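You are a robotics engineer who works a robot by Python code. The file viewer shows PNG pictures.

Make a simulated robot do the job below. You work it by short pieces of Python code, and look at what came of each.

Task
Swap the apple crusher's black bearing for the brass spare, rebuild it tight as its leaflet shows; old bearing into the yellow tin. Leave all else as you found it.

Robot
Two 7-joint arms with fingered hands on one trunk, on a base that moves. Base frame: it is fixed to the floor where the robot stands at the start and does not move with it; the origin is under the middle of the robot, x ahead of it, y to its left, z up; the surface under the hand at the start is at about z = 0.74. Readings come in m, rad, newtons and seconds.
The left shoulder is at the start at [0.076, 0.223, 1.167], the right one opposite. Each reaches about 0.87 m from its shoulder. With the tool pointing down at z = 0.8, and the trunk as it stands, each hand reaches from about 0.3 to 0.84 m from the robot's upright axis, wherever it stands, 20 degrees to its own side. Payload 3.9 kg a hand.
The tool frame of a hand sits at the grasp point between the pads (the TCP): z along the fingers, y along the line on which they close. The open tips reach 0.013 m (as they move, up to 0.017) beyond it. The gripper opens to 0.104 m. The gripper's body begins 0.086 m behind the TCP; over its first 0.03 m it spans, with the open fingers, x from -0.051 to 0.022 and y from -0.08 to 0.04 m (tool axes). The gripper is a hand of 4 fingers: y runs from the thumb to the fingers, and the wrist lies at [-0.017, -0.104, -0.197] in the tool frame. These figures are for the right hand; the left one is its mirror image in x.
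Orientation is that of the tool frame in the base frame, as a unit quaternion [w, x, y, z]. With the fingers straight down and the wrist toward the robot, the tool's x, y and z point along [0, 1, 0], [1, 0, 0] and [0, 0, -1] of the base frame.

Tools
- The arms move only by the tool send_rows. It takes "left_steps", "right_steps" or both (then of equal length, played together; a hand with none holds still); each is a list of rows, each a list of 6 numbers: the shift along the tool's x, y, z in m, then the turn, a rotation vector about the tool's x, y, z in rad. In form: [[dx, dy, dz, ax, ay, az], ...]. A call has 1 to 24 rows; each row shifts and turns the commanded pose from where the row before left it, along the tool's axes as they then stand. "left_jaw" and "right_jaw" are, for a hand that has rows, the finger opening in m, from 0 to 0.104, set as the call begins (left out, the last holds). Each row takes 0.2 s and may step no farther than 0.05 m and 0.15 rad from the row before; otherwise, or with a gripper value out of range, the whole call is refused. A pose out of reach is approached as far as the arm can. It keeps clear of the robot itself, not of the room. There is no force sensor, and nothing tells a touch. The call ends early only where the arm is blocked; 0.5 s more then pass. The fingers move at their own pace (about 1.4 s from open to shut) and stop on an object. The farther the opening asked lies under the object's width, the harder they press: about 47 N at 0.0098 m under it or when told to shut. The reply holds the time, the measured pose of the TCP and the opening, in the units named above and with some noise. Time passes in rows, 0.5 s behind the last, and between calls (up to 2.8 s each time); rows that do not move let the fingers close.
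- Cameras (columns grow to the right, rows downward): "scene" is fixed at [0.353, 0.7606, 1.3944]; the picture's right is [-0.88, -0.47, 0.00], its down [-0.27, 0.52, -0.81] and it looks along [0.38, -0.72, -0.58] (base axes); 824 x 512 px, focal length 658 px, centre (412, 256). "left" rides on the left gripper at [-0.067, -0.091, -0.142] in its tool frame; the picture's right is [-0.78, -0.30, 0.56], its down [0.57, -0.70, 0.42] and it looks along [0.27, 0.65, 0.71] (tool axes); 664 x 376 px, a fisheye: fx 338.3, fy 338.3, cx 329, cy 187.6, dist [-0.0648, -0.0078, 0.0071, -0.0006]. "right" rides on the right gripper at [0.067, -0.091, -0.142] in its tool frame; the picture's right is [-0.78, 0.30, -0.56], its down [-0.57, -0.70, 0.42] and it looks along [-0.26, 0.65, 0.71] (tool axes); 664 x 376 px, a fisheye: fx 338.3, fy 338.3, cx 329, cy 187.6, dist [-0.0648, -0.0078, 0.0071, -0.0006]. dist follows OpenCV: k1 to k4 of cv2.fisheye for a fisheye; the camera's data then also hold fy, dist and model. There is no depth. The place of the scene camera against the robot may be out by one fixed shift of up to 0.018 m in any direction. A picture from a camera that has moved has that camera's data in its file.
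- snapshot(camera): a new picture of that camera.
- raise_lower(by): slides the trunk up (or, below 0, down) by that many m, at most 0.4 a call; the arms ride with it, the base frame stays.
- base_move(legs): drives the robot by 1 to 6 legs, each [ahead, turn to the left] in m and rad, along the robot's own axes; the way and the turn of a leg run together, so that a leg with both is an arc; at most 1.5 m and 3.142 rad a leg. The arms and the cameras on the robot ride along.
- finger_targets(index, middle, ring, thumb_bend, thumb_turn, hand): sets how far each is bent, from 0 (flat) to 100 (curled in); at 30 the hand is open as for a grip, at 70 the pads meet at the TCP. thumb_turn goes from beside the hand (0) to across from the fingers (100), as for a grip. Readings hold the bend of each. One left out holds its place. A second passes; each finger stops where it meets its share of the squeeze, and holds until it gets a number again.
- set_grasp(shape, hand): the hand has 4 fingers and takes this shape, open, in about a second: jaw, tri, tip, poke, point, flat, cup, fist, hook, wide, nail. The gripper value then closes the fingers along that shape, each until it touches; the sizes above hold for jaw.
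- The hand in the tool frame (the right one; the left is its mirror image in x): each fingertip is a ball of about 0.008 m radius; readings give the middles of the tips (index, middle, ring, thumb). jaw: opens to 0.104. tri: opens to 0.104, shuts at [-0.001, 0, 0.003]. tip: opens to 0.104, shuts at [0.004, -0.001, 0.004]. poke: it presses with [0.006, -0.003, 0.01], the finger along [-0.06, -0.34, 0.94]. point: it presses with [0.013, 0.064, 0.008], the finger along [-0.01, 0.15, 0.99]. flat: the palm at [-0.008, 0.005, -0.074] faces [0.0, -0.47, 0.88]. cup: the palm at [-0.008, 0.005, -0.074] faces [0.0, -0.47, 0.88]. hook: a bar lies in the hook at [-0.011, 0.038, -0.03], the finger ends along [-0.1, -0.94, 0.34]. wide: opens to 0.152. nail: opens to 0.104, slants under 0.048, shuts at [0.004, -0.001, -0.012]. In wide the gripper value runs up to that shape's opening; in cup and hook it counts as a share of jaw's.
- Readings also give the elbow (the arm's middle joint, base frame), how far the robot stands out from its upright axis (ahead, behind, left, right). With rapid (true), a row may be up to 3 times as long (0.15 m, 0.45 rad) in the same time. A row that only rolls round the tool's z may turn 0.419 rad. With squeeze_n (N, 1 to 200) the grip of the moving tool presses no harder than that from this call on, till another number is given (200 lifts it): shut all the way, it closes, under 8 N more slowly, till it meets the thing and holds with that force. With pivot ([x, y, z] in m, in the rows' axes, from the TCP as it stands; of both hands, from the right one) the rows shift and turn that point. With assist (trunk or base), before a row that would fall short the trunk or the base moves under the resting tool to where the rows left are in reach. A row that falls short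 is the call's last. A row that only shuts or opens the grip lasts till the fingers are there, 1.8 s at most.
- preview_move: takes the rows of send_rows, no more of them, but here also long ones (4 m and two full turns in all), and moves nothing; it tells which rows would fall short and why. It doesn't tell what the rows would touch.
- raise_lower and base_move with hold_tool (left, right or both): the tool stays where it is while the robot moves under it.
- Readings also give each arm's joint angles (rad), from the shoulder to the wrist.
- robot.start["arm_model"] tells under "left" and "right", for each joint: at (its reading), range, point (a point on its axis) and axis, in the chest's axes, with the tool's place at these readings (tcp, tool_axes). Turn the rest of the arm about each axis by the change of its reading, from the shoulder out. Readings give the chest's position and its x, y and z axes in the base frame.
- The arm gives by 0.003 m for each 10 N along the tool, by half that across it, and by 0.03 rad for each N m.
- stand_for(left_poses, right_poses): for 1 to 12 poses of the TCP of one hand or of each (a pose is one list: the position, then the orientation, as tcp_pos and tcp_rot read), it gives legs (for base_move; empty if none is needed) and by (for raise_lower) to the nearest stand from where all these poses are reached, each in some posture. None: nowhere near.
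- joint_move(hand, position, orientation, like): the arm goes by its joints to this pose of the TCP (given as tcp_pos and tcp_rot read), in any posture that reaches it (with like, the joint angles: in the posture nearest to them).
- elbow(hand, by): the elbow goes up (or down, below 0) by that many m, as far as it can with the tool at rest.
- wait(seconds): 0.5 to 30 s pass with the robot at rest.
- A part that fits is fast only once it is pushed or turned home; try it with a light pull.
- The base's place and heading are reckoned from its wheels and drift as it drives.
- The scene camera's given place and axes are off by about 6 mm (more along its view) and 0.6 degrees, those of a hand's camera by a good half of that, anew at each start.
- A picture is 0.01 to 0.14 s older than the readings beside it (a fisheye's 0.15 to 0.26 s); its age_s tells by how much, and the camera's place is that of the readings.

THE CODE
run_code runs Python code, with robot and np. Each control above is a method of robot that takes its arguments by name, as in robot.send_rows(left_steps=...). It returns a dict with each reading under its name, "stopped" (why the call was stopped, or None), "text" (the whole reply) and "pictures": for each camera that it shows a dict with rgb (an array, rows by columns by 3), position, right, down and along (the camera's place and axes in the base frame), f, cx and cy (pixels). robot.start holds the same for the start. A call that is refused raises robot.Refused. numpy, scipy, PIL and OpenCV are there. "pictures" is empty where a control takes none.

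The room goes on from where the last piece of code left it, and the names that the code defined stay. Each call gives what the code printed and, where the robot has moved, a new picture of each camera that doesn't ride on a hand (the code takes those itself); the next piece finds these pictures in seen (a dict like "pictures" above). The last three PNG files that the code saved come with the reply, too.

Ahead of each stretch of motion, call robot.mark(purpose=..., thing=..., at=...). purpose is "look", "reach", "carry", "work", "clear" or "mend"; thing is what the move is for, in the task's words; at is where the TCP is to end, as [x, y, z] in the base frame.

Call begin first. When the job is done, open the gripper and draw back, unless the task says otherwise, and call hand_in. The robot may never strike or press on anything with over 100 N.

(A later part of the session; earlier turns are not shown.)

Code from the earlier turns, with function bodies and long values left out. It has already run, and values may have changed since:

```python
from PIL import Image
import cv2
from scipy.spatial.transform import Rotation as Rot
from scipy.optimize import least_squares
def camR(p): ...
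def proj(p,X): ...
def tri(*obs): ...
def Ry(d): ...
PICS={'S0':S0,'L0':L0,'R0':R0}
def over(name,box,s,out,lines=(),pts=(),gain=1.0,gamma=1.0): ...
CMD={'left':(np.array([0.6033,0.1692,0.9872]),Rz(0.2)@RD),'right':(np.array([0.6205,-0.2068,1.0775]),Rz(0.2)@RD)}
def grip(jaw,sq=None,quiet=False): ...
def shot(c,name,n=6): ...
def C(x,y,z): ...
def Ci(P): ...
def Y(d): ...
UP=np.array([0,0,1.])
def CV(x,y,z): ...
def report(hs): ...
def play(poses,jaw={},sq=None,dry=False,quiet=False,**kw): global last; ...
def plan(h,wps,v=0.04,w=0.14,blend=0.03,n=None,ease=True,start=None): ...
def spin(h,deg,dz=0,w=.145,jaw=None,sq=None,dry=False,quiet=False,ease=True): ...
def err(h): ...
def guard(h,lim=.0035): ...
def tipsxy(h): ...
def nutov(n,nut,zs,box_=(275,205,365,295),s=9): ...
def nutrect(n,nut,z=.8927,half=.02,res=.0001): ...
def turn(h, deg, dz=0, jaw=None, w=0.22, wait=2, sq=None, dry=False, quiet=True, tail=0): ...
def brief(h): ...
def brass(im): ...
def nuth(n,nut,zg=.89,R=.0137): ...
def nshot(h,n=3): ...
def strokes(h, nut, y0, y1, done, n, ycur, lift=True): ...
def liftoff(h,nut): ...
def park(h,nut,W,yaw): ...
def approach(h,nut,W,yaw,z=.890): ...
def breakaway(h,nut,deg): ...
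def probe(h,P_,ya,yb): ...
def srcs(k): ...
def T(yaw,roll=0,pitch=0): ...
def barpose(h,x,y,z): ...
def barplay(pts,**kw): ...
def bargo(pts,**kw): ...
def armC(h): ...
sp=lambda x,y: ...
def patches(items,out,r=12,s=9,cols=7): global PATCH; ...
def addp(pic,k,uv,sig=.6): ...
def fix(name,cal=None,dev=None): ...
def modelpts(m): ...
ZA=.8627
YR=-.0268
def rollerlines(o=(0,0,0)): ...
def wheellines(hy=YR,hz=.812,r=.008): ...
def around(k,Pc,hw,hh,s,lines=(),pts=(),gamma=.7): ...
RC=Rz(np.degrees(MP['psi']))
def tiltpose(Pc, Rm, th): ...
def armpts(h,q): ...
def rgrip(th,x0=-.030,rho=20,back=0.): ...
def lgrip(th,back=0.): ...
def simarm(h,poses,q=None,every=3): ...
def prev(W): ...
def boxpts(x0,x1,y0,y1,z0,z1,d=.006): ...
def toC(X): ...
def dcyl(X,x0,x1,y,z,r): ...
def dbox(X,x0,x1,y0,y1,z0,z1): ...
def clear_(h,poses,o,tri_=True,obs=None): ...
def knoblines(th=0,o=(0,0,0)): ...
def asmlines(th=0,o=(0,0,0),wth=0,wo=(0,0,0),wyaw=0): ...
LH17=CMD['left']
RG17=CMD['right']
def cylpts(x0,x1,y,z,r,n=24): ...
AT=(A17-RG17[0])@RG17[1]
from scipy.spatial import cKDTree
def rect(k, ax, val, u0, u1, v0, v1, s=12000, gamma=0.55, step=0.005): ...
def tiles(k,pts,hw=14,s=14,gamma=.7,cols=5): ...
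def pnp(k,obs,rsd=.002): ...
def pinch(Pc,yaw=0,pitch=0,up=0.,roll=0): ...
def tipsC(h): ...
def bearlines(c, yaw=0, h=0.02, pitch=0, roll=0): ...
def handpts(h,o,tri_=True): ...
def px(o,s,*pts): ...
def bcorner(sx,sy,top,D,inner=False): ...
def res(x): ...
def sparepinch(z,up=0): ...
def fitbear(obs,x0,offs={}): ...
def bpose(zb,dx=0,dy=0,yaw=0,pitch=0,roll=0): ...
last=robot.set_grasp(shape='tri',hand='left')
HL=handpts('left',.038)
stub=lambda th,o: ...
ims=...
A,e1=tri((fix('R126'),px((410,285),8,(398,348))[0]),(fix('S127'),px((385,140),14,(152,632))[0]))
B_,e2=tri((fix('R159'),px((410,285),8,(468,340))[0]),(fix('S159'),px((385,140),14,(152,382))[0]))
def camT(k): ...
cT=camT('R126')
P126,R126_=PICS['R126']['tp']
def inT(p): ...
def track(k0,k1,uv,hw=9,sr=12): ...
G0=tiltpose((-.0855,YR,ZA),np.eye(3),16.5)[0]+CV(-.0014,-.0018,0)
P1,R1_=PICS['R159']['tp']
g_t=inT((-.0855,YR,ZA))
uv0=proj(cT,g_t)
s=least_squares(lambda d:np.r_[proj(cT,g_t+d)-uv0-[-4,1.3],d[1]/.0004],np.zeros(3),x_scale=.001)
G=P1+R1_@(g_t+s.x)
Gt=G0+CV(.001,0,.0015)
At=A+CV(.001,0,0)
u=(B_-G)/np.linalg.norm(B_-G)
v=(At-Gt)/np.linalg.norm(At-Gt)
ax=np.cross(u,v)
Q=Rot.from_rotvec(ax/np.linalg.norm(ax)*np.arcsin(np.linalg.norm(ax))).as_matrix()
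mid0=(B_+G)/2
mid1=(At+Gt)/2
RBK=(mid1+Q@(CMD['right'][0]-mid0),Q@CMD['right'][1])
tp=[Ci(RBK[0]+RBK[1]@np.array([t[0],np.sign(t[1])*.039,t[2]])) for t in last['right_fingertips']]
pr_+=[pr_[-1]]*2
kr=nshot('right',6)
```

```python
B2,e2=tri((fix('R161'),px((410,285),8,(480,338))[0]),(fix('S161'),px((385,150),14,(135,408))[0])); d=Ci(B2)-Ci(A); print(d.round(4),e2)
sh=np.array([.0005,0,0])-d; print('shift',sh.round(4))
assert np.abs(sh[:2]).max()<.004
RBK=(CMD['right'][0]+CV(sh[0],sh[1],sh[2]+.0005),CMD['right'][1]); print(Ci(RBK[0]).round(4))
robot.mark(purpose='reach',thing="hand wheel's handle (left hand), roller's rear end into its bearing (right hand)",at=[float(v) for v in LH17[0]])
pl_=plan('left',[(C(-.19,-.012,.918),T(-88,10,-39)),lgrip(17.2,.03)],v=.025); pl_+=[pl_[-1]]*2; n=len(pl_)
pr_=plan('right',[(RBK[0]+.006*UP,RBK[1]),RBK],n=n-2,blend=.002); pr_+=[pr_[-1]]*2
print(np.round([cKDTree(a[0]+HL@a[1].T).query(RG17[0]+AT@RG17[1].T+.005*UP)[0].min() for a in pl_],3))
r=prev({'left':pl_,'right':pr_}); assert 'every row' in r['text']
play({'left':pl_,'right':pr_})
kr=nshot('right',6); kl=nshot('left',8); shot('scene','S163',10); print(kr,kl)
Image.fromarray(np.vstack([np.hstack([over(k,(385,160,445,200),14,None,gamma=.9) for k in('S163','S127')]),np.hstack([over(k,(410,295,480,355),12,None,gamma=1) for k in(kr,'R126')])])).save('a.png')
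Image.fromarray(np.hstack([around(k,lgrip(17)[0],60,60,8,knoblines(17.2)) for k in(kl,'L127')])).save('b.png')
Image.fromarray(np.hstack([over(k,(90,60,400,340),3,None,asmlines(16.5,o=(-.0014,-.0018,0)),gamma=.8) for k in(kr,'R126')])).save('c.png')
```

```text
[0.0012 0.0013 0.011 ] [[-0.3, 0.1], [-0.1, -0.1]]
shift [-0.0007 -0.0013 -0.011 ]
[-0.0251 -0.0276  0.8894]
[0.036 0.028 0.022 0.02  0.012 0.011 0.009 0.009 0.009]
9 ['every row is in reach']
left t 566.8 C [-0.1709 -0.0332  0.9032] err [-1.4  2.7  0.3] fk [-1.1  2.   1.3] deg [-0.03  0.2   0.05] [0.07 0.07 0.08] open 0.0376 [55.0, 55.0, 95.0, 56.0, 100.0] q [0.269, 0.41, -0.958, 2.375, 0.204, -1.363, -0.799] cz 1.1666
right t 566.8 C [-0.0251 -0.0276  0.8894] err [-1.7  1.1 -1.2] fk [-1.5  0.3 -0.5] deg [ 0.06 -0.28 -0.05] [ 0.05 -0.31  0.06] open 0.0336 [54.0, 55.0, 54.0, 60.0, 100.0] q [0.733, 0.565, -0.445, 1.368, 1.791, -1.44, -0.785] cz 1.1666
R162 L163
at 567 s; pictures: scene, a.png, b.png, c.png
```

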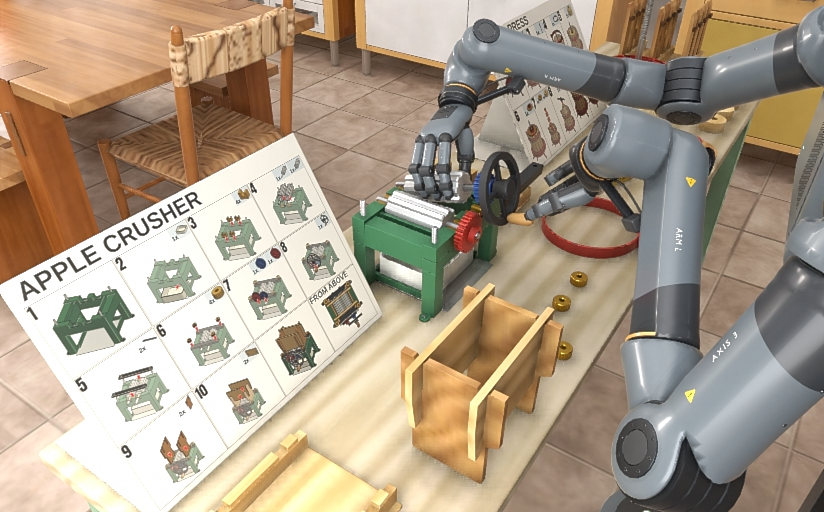

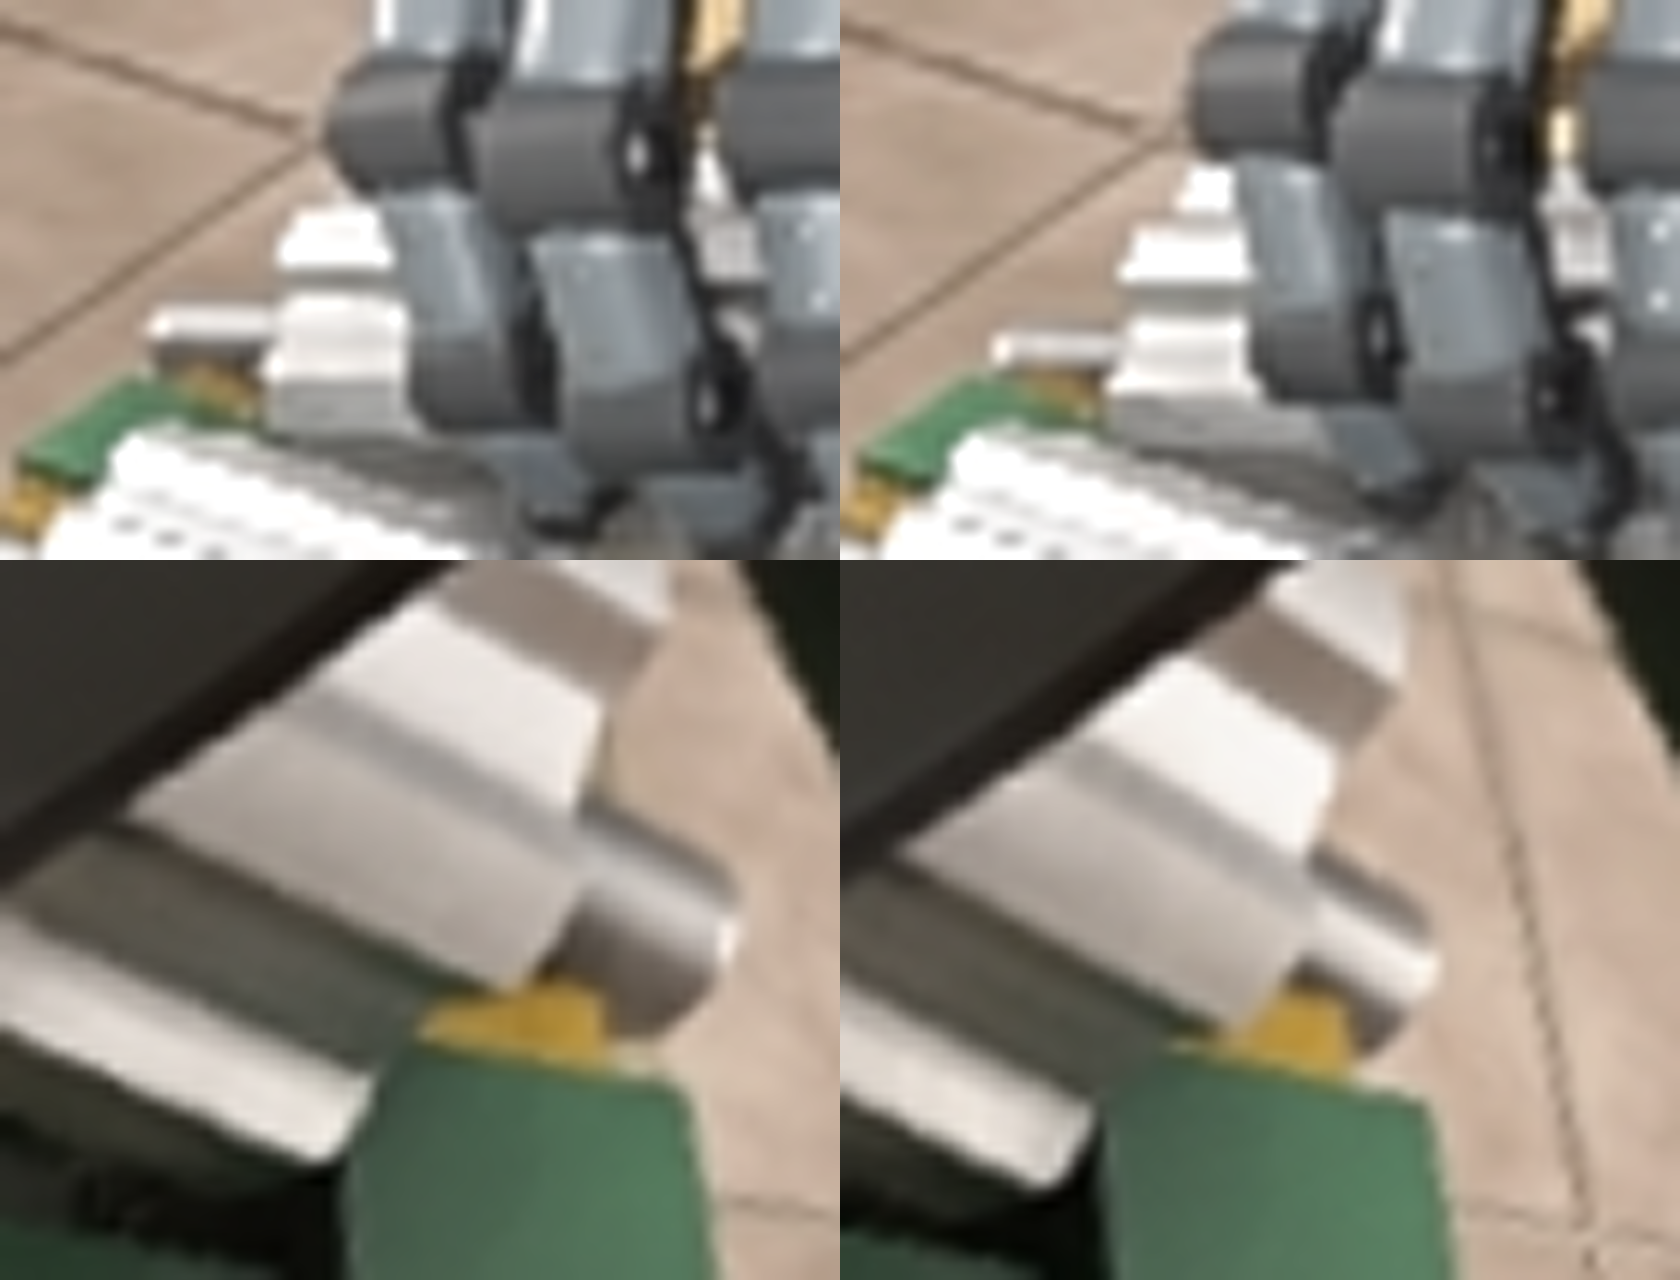

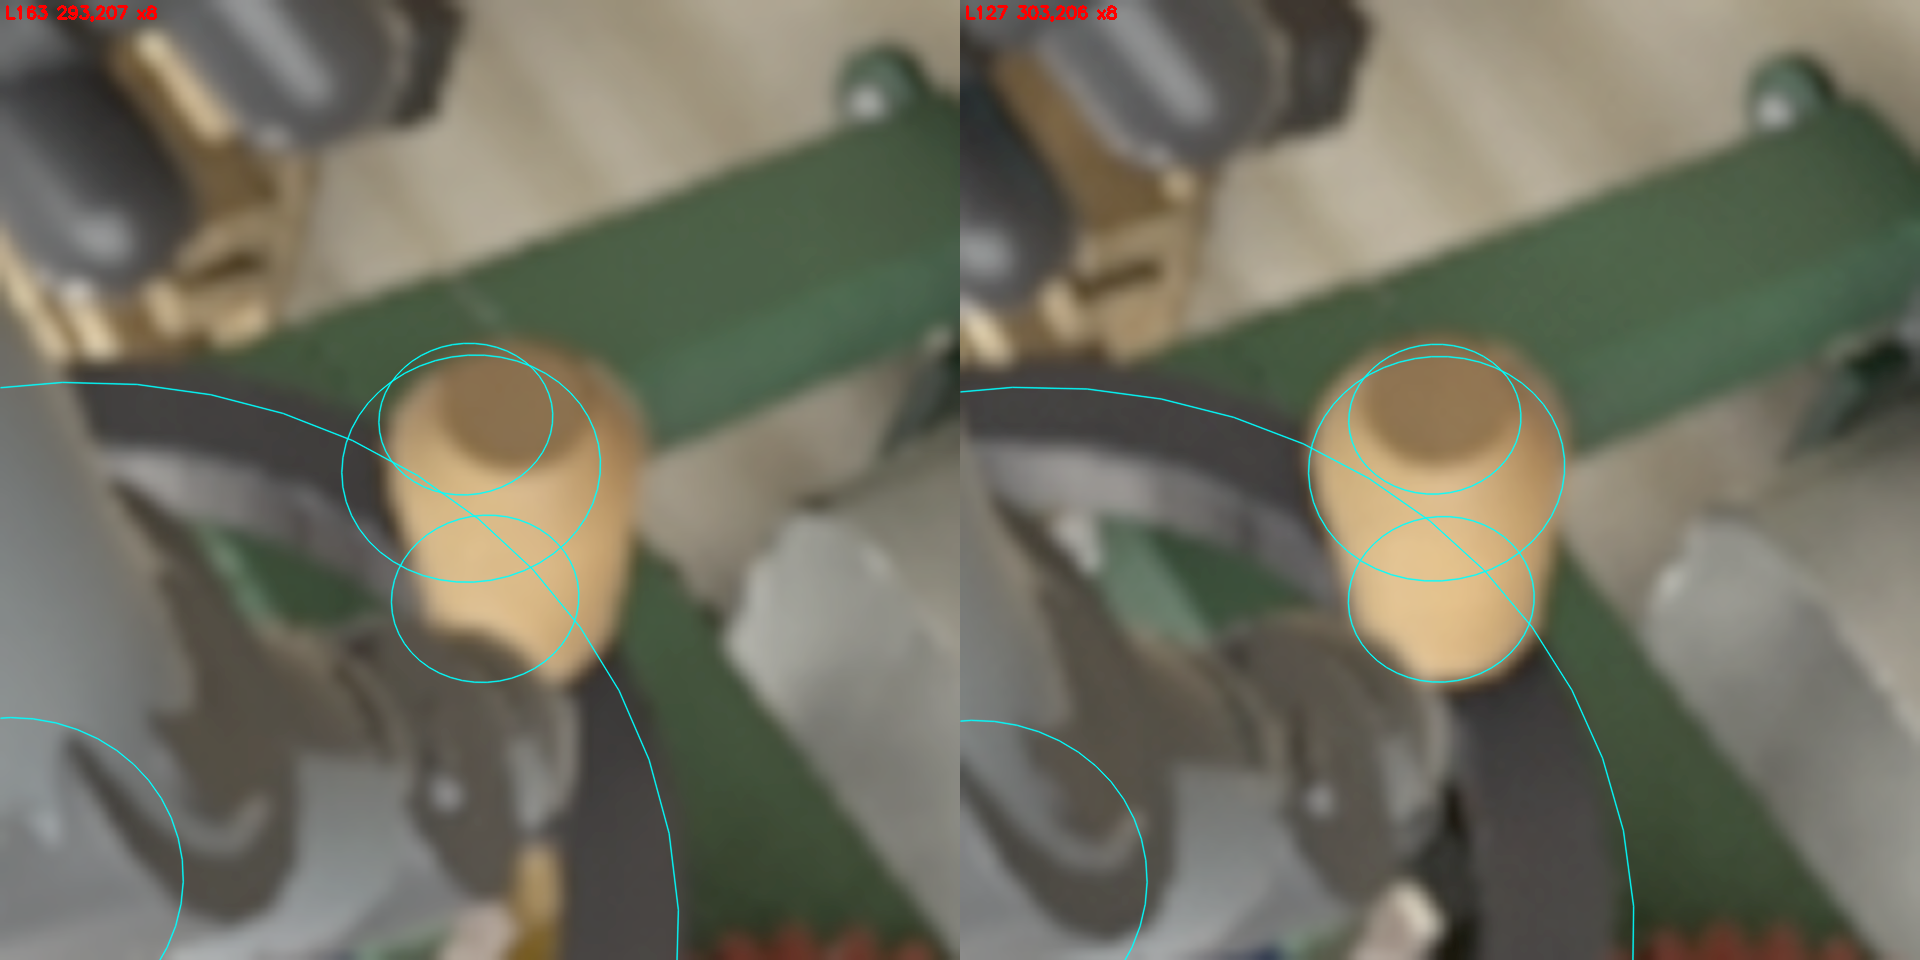

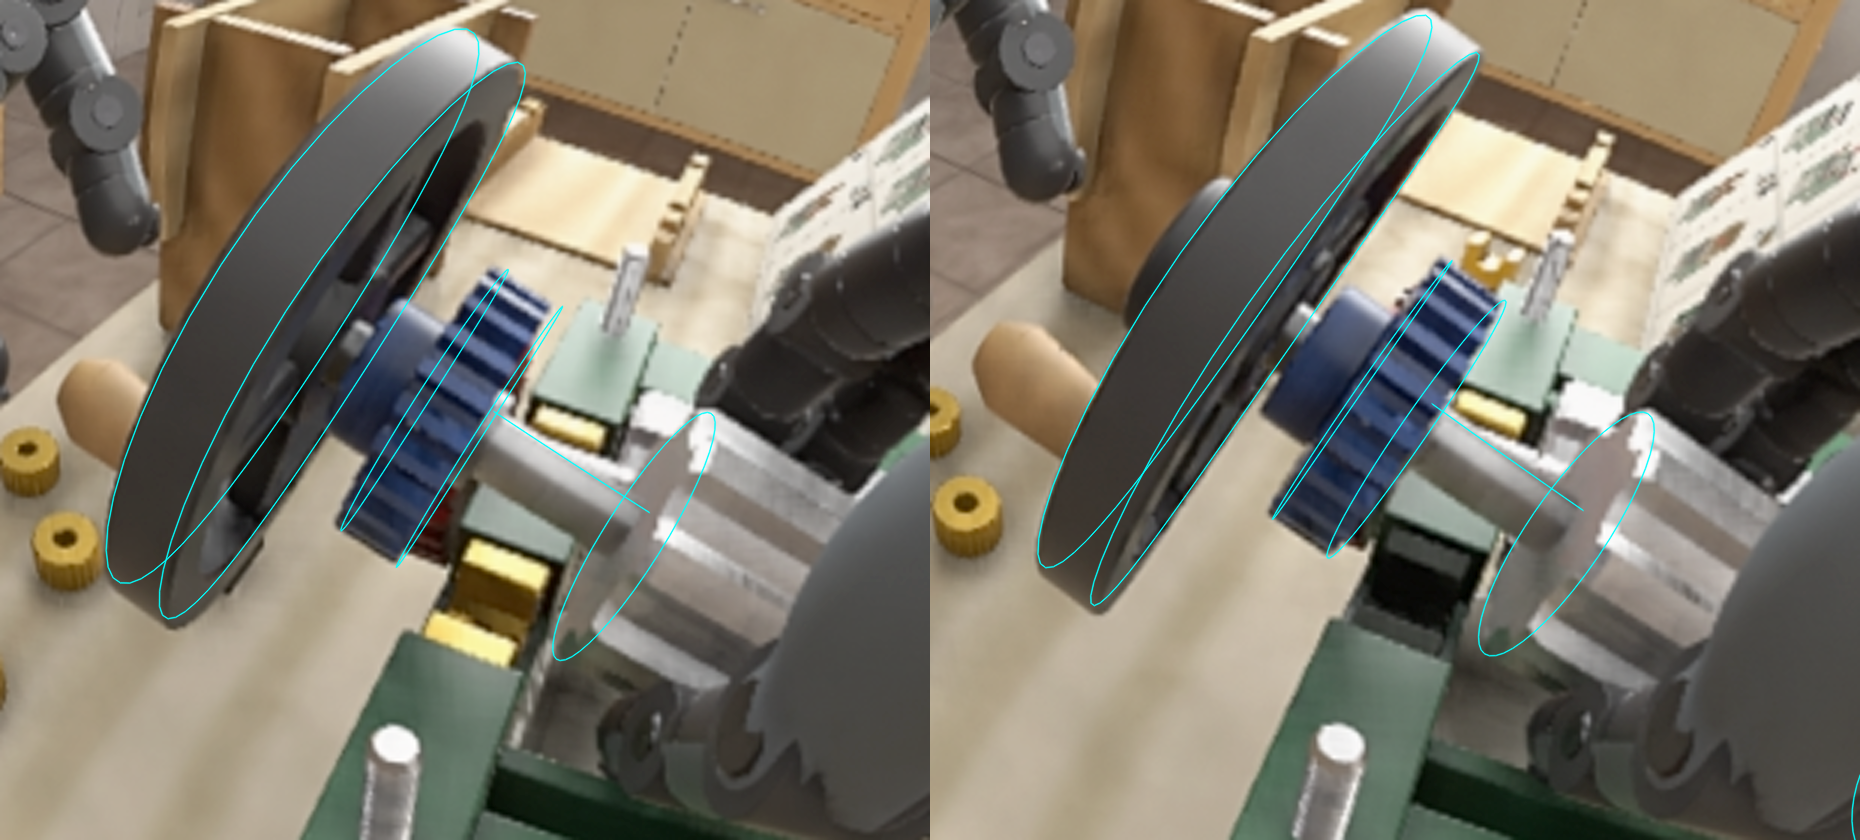

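```python
Q=RC@Ry(1.3)@RC.T; a=CMD['right']; RBK=(a[0]+CV(0,0,.0003),Q@a[1])
LG=lgrip(17.0); LG=(LG[0]+CV(0,-.001,0),LG[1])
pl_=plan('left',[LG],v=.013); n=len(pl_); pr_=plan('right',[RBK],n=n)
play({'left':pl_+[pl_[-1]],'right':pr_+[pr_[-1]]}); guard('left',.004)
k0=nshot('left',4)
grip({'left':.004},sq=35); print(last['left_fingertips']); report(['right'])
kr=nshot('right',6); kl=nshot('left',6); shot('scene','S165',10); print(kr,kl)
Image.fromarray(np.vstack([np.hstack([over(k,(385,160,445,200),14,None,gamma=.9) for k in('S165','S127')]),np.hstack([over(k,(410,295,480,355),12,None,gamma=1) for k in(kr,'R126')])])).save('a.png')
Image.fromarray(np.hstack([over(k,(266,196,386,316),5,None,gamma=.7) for k in(k0,kl,'L121')])).save('b.png')
```

```text
left t 568.3 C [-0.1501 -0.0312  0.8811] err [-2.   1.2 -0.6] fk [-2.9  0.7  0.6] deg [-0.01  0.4   0.05] [ 0.02  0.32 -0.05] open 0.0376 [55.0, 55.0, 95.0, 56.0, 100.0] q [0.26, 0.408, -0.939, 2.292, 0.222, -1.281, -0.838] cz 1.167
right t 568.3 C [-0.0251 -0.0276  0.8897] err [-1.3 -0.2 -1.8] fk [-2.3  0.5 -0.1] deg [-0.19 -0.41  0.18] [-0.15 -0.47  0.33] open 0.0336 [54.0, 55.0, 54.0, 60.0, 100.0] q [0.742, 0.56, -0.447, 1.351, 1.798, -1.454, -0.778] cz 1.167
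left t 569.8 C [-0.1501 -0.0312  0.8811] err [-1.7  1.1 -0.6] fk [-2.9  0.7  0.6] deg [-0.01  0.4   0.05] [ 0.02  0.32 -0.05] open 0.0131 [69.0, 66.0, 96.0, 64.0, 100.0] q [0.26, 0.408, -0.939, 2.292, 0.222, -1.281, -0.838] cz 1.167
[[-0.0079, 0.0108, 0.0033], [0.011, 0.0134, 0.004], [0.0302, -0.0071, -0.0564], [-0.0006, -0.0146, 0.0022]]
right t 569.8 C [-0.0251 -0.0276  0.8897] err [-1.1  0.3 -1.9] fk [-2.2  0.2 -0.5] deg [-0.07 -0.31  0.18] [-0.12 -0.37  0.26] open 0.0336 [54.0, 55.0, 54.0, 60.0, 100.0] q [0.742, 0.56, -0.447, 1.349, 1.799, -1.454, -0.778] cz 1.167
R165 L166
at 570 s; pictures: scene, a.png, b.png
```

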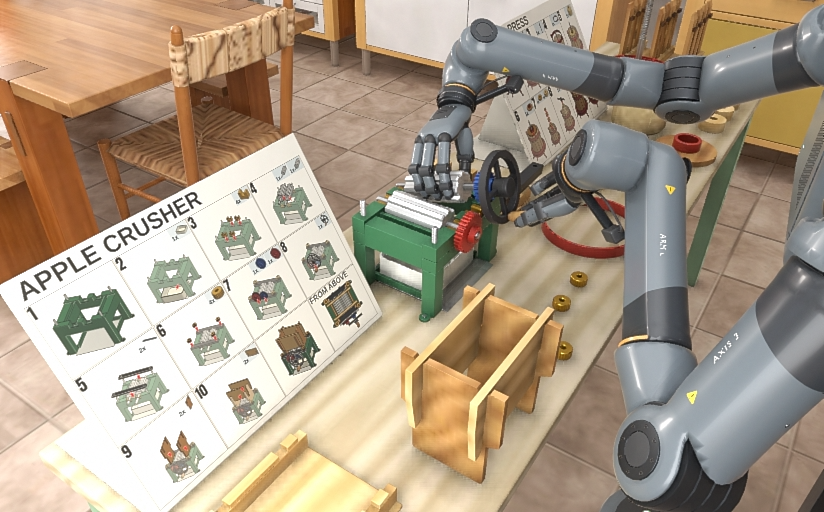

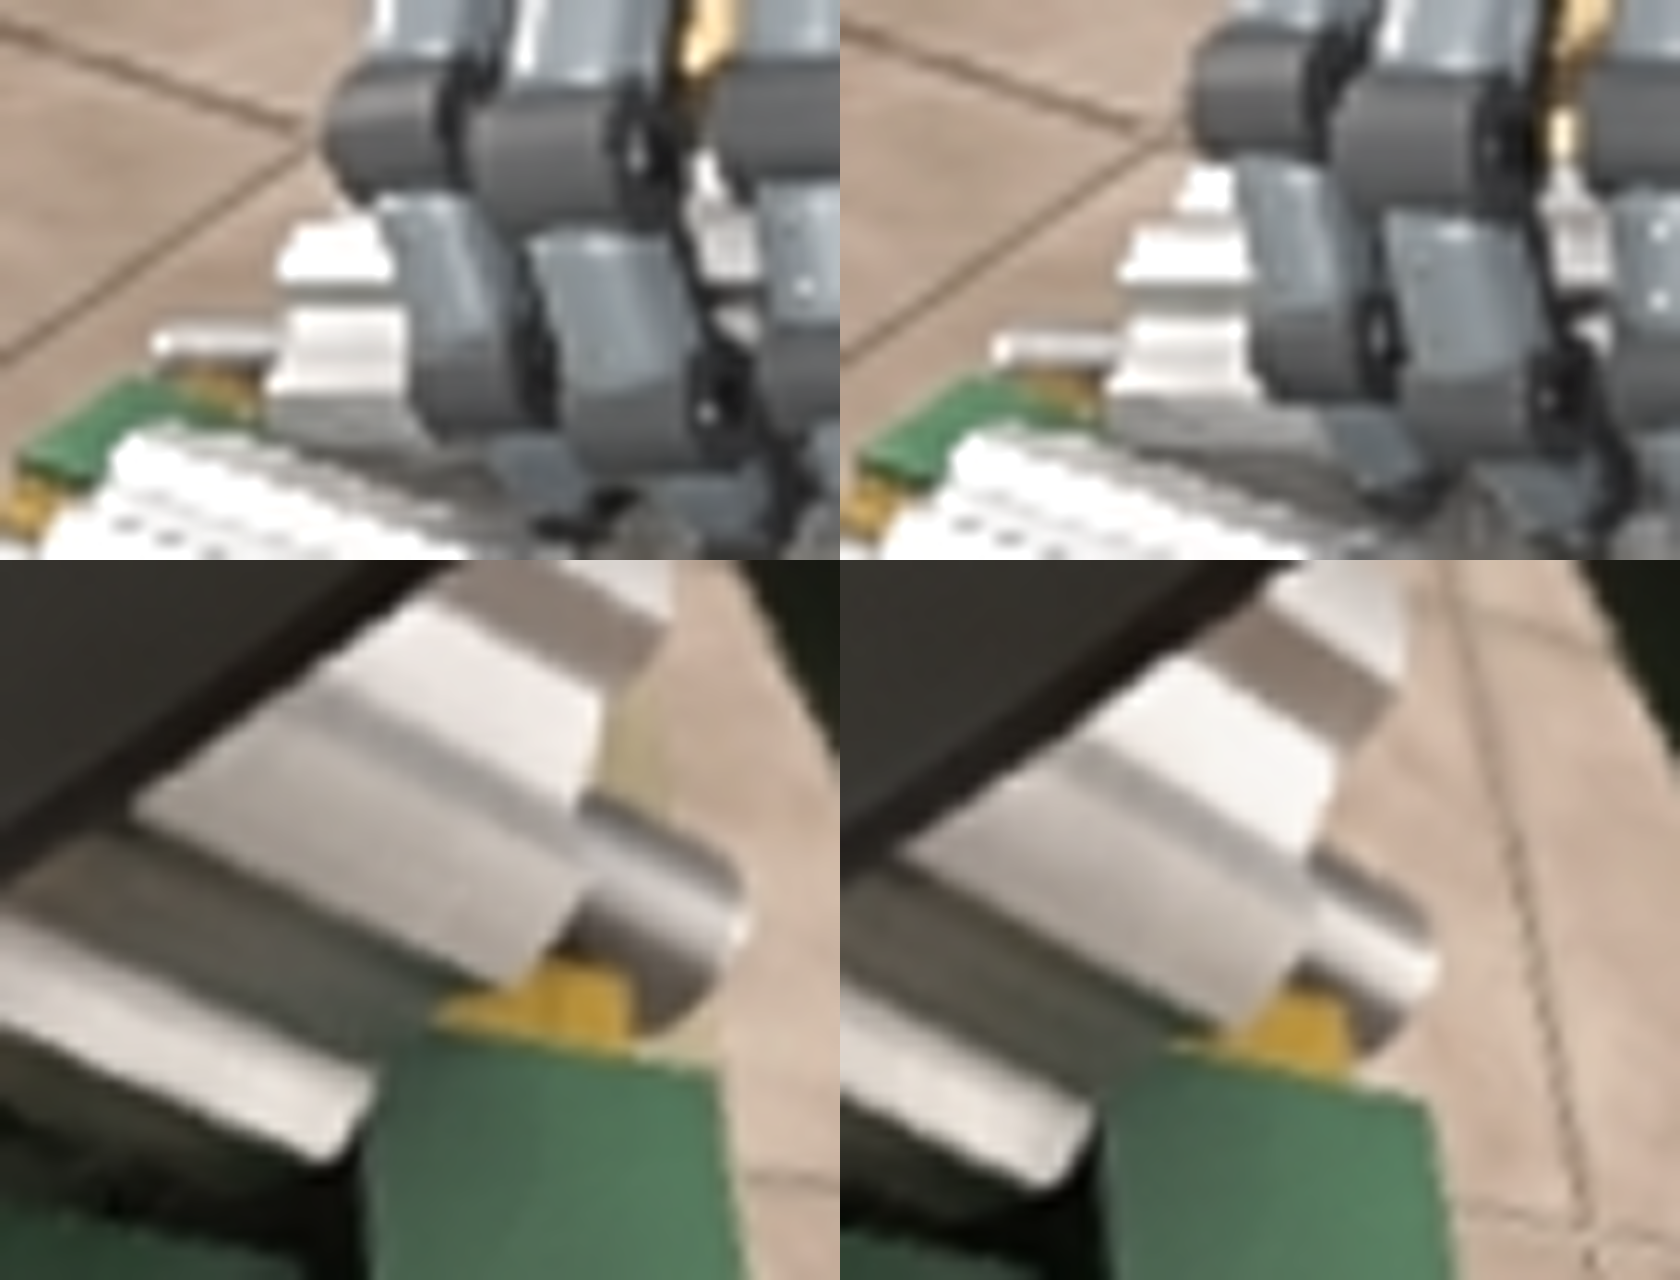

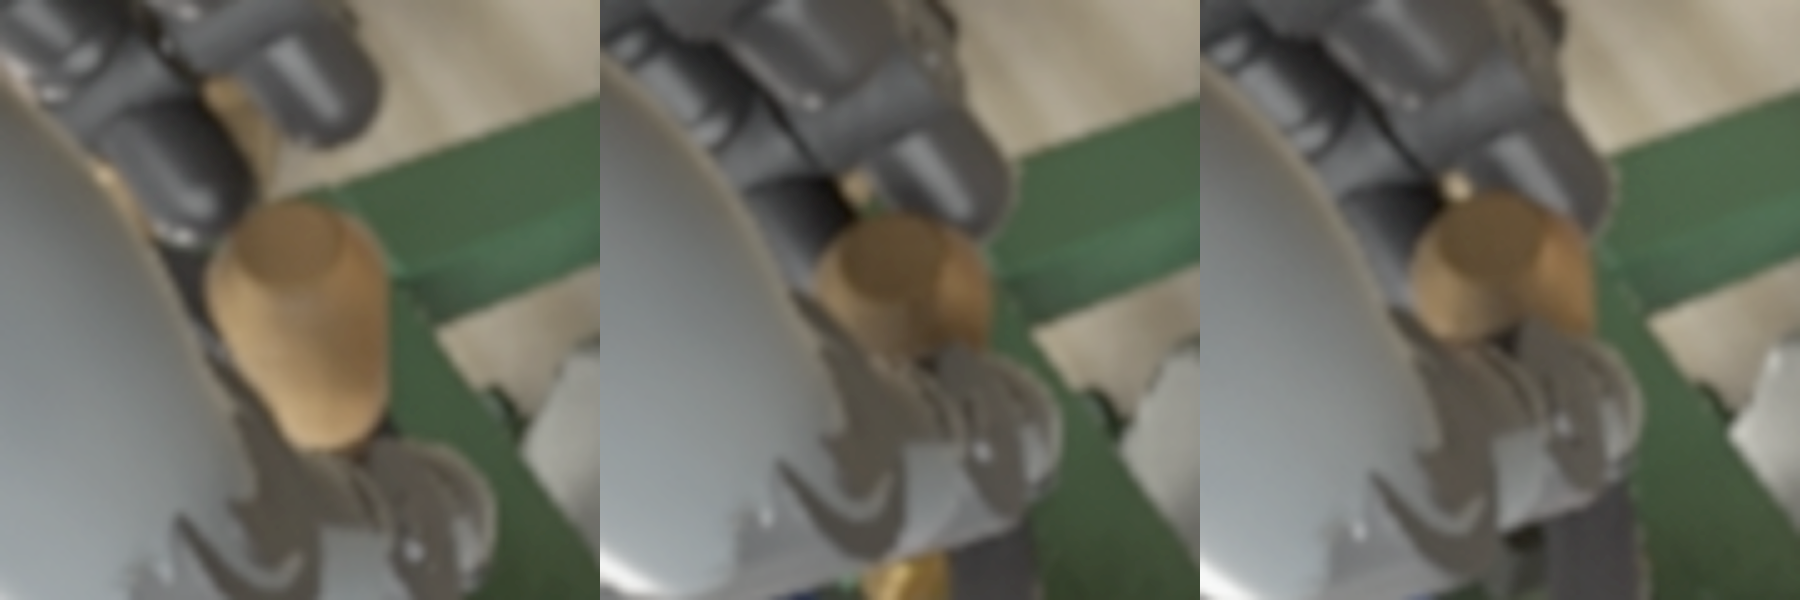

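```python
def lg2(th,dx=0,dy=-.001): 
    a=lgrip(th); return a[0]+CV(dx,dy,0),a[1]
robot.mark(purpose='clear',thing='right roller',at=[float(v) for v in RBK[0]-.05*RBK[1][:,2]])
play({'left':[lg2(17.4),lg2(17.7)]},quiet=True)
pr_=[RBK]*3+plan('right',[(RBK[0]-.05*RBK[1][:,2],RBK[1])],v=.016); pr_+=[pr_[-1]]
play({'right':pr_},jaw={'right':.058}); report(['left']); print(last['left_fingertips'])
kr=nshot('right',6); kl=nshot('left',6); shot('scene','S167',10); print(kr,kl)
Image.fromarray(over(kr,(90,100,440,376),4,None,asmlines(17.3),gamma=.8)).save('a.png')
Image.fromarray(np.vstack([over(k,(380,145,530,235),8,None,gamma=.9) for k in('S167','S122')])).save('b.png')
```

```text
right t 573.6 C [-0.0066 -0.0443  0.9331] err [-0.9 -0.5  0.9] fk [-0.  -0.   1.3] deg [-0.2  -0.28  0.09] [-0.11 -0.41  0.16] open 0.0594 [47.0, 48.0, 47.0, 47.0, 99.0] q [0.824, 0.585, -0.401, 1.297, 1.833, -1.527, -0.749] cz 1.1671
left t 573.6 C [-0.1498 -0.0312  0.8838] err [-2.8  1.   0.1] fk [-1.9  1.  -0.2] deg [ 0.   -0.29 -0.16] [-0.04 -0.37 -0.13] open 0.0095 [69.0, 66.0, 100.0, 64.0, 100.0] q [0.265, 0.408, -0.934, 2.293, 0.23, -1.285, -0.84] cz 1.1671
[[-0.0079, 0.0108, 0.0033], [0.011, 0.0134, 0.004], [0.03, -0.0049, -0.0639], [0.0006, -0.0143, 0.003]]
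R167 L168
at 574 s; pictures: scene, a.png, b.png
```

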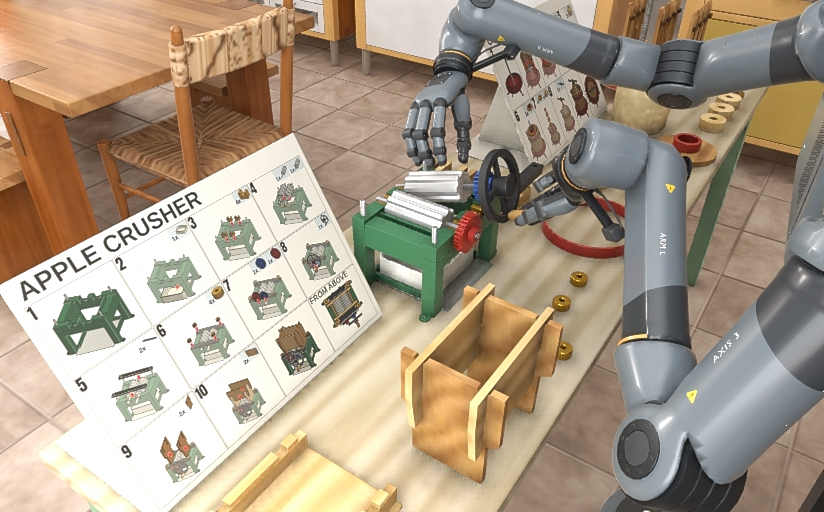

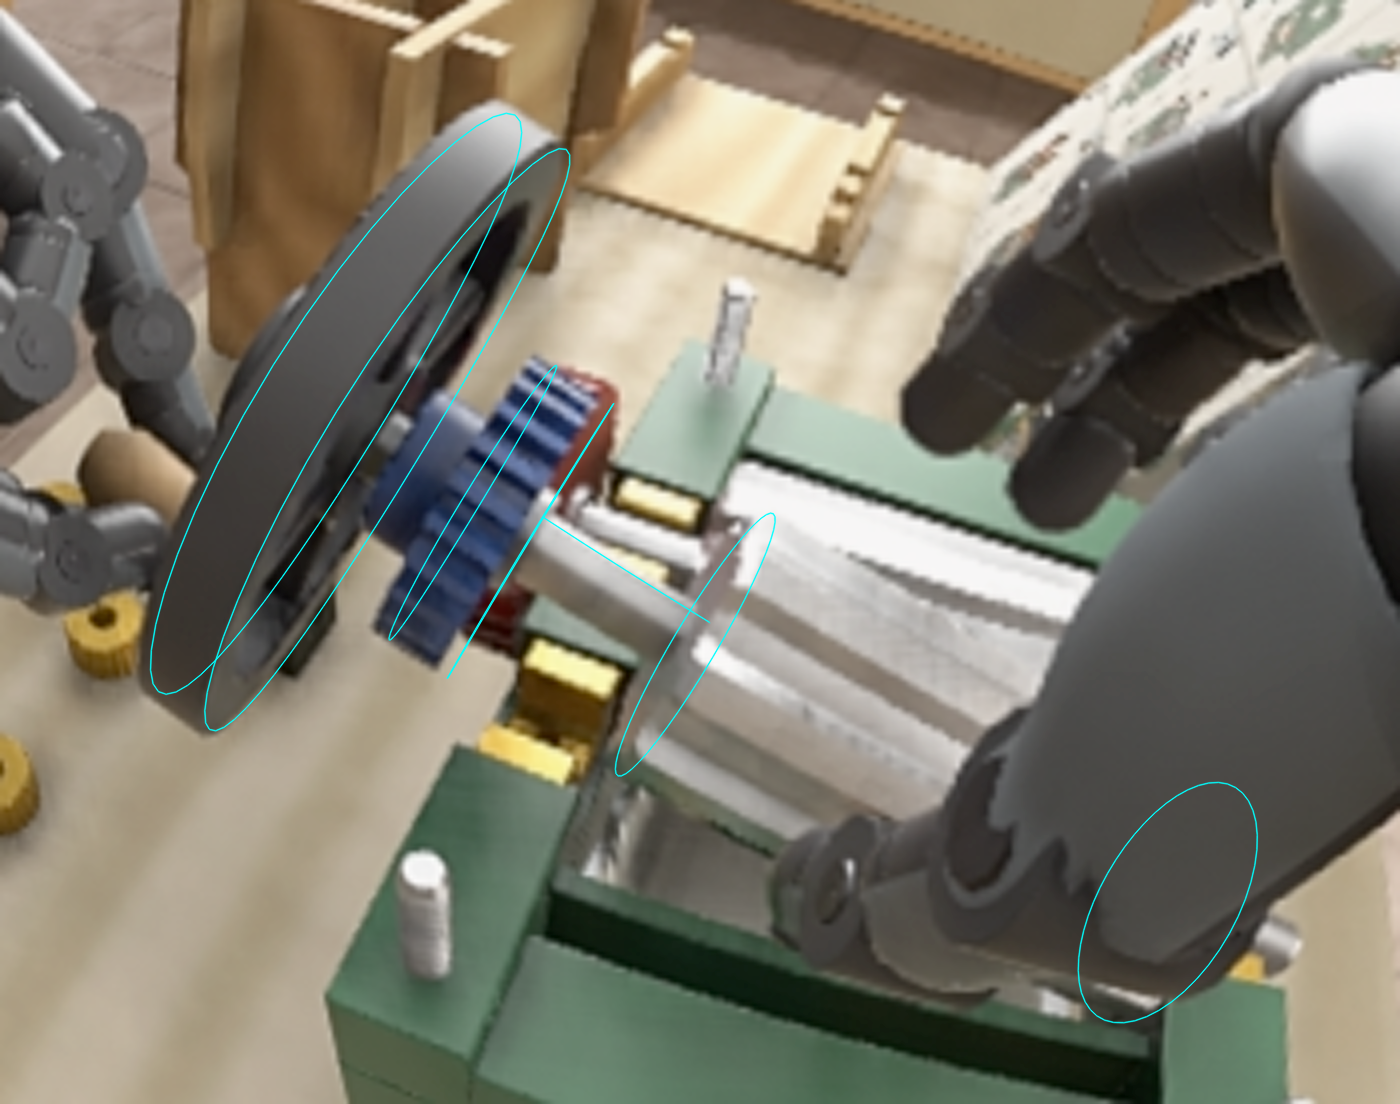

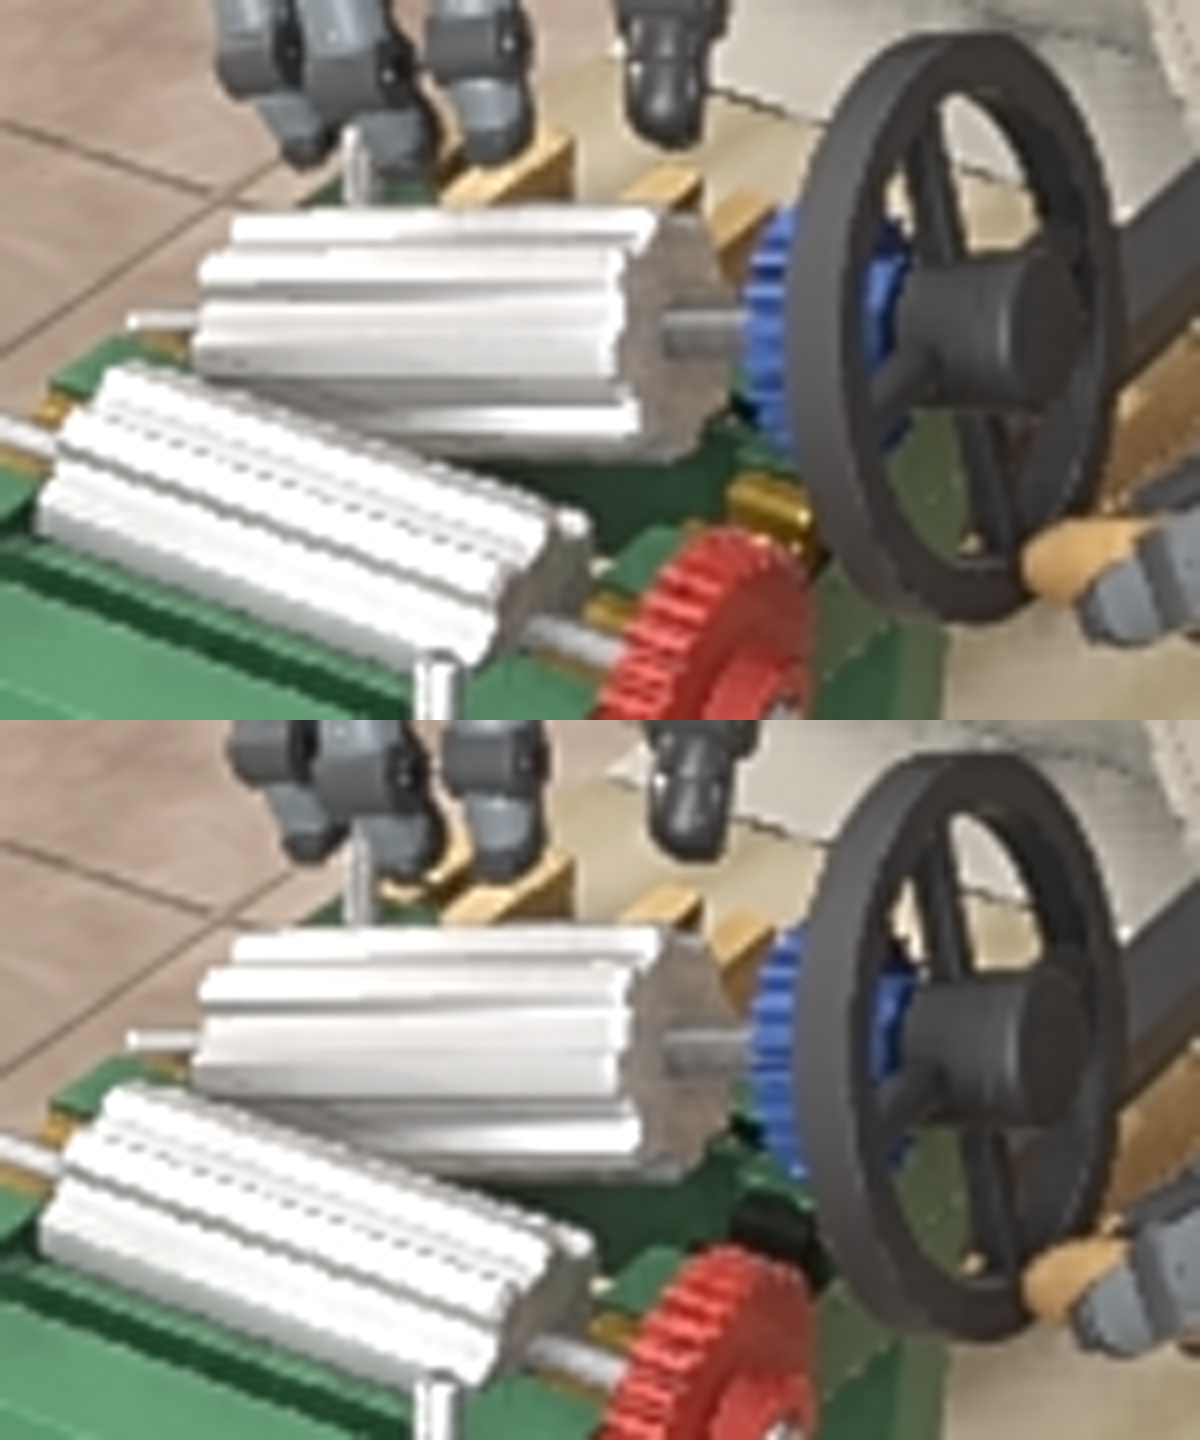

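```python
robot.mark(purpose='carry',thing="right roller (front end lowered by the wheel's handle)",at=[float(v) for v in lg2(0)[0]])
play({'left':[lg2(t,dx) for t,dx in((17.2,.001),(16,.0017),(14.5,.0017),(12.8,.0017),(11,.0017),(9.5,.0017),(8.3,.0017),(7.2,.0017),(6.1,.0017),(5,.0017),(4.3,.0017),(4.3,.0017),(4.3,.0017))]}); print(last['left_fingertips'])
kr=nshot('right',6); kl=nshot('left',6); shot('scene','S169',10); print(kr,kl)
Image.fromarray(over(kr,(90,130,340,376),5,None,asmlines(4),gamma=.7)).save('a.png')
Image.fromarray(np.vstack([over(k,(380,160,530,255),8,None,gamma=.9) for k in('S169','S121')])).save('b.png')
```

```text
left t 577.1 C [-0.1483 -0.0312  0.8312] err [-1.   0.5 -1.2] fk [-1.3  0.4 -0.4] deg [ 0.23  0.   -0.2 ] [ 0.12 -0.11 -0.21] open 0.0095 [69.0, 67.0, 100.0, 64.0, 100.0] q [0.099, 0.469, -1.051, 2.168, -0.138, -0.902, -0.838] cz 1.1668
[[-0.0079, 0.0108, 0.0033], [0.0109, 0.0119, 0.0048], [0.03, -0.0049, -0.0639], [-0.0012, -0.0145, 0.0018]]
R169 L170
at 577 s; pictures: scene, a.png, b.png
```

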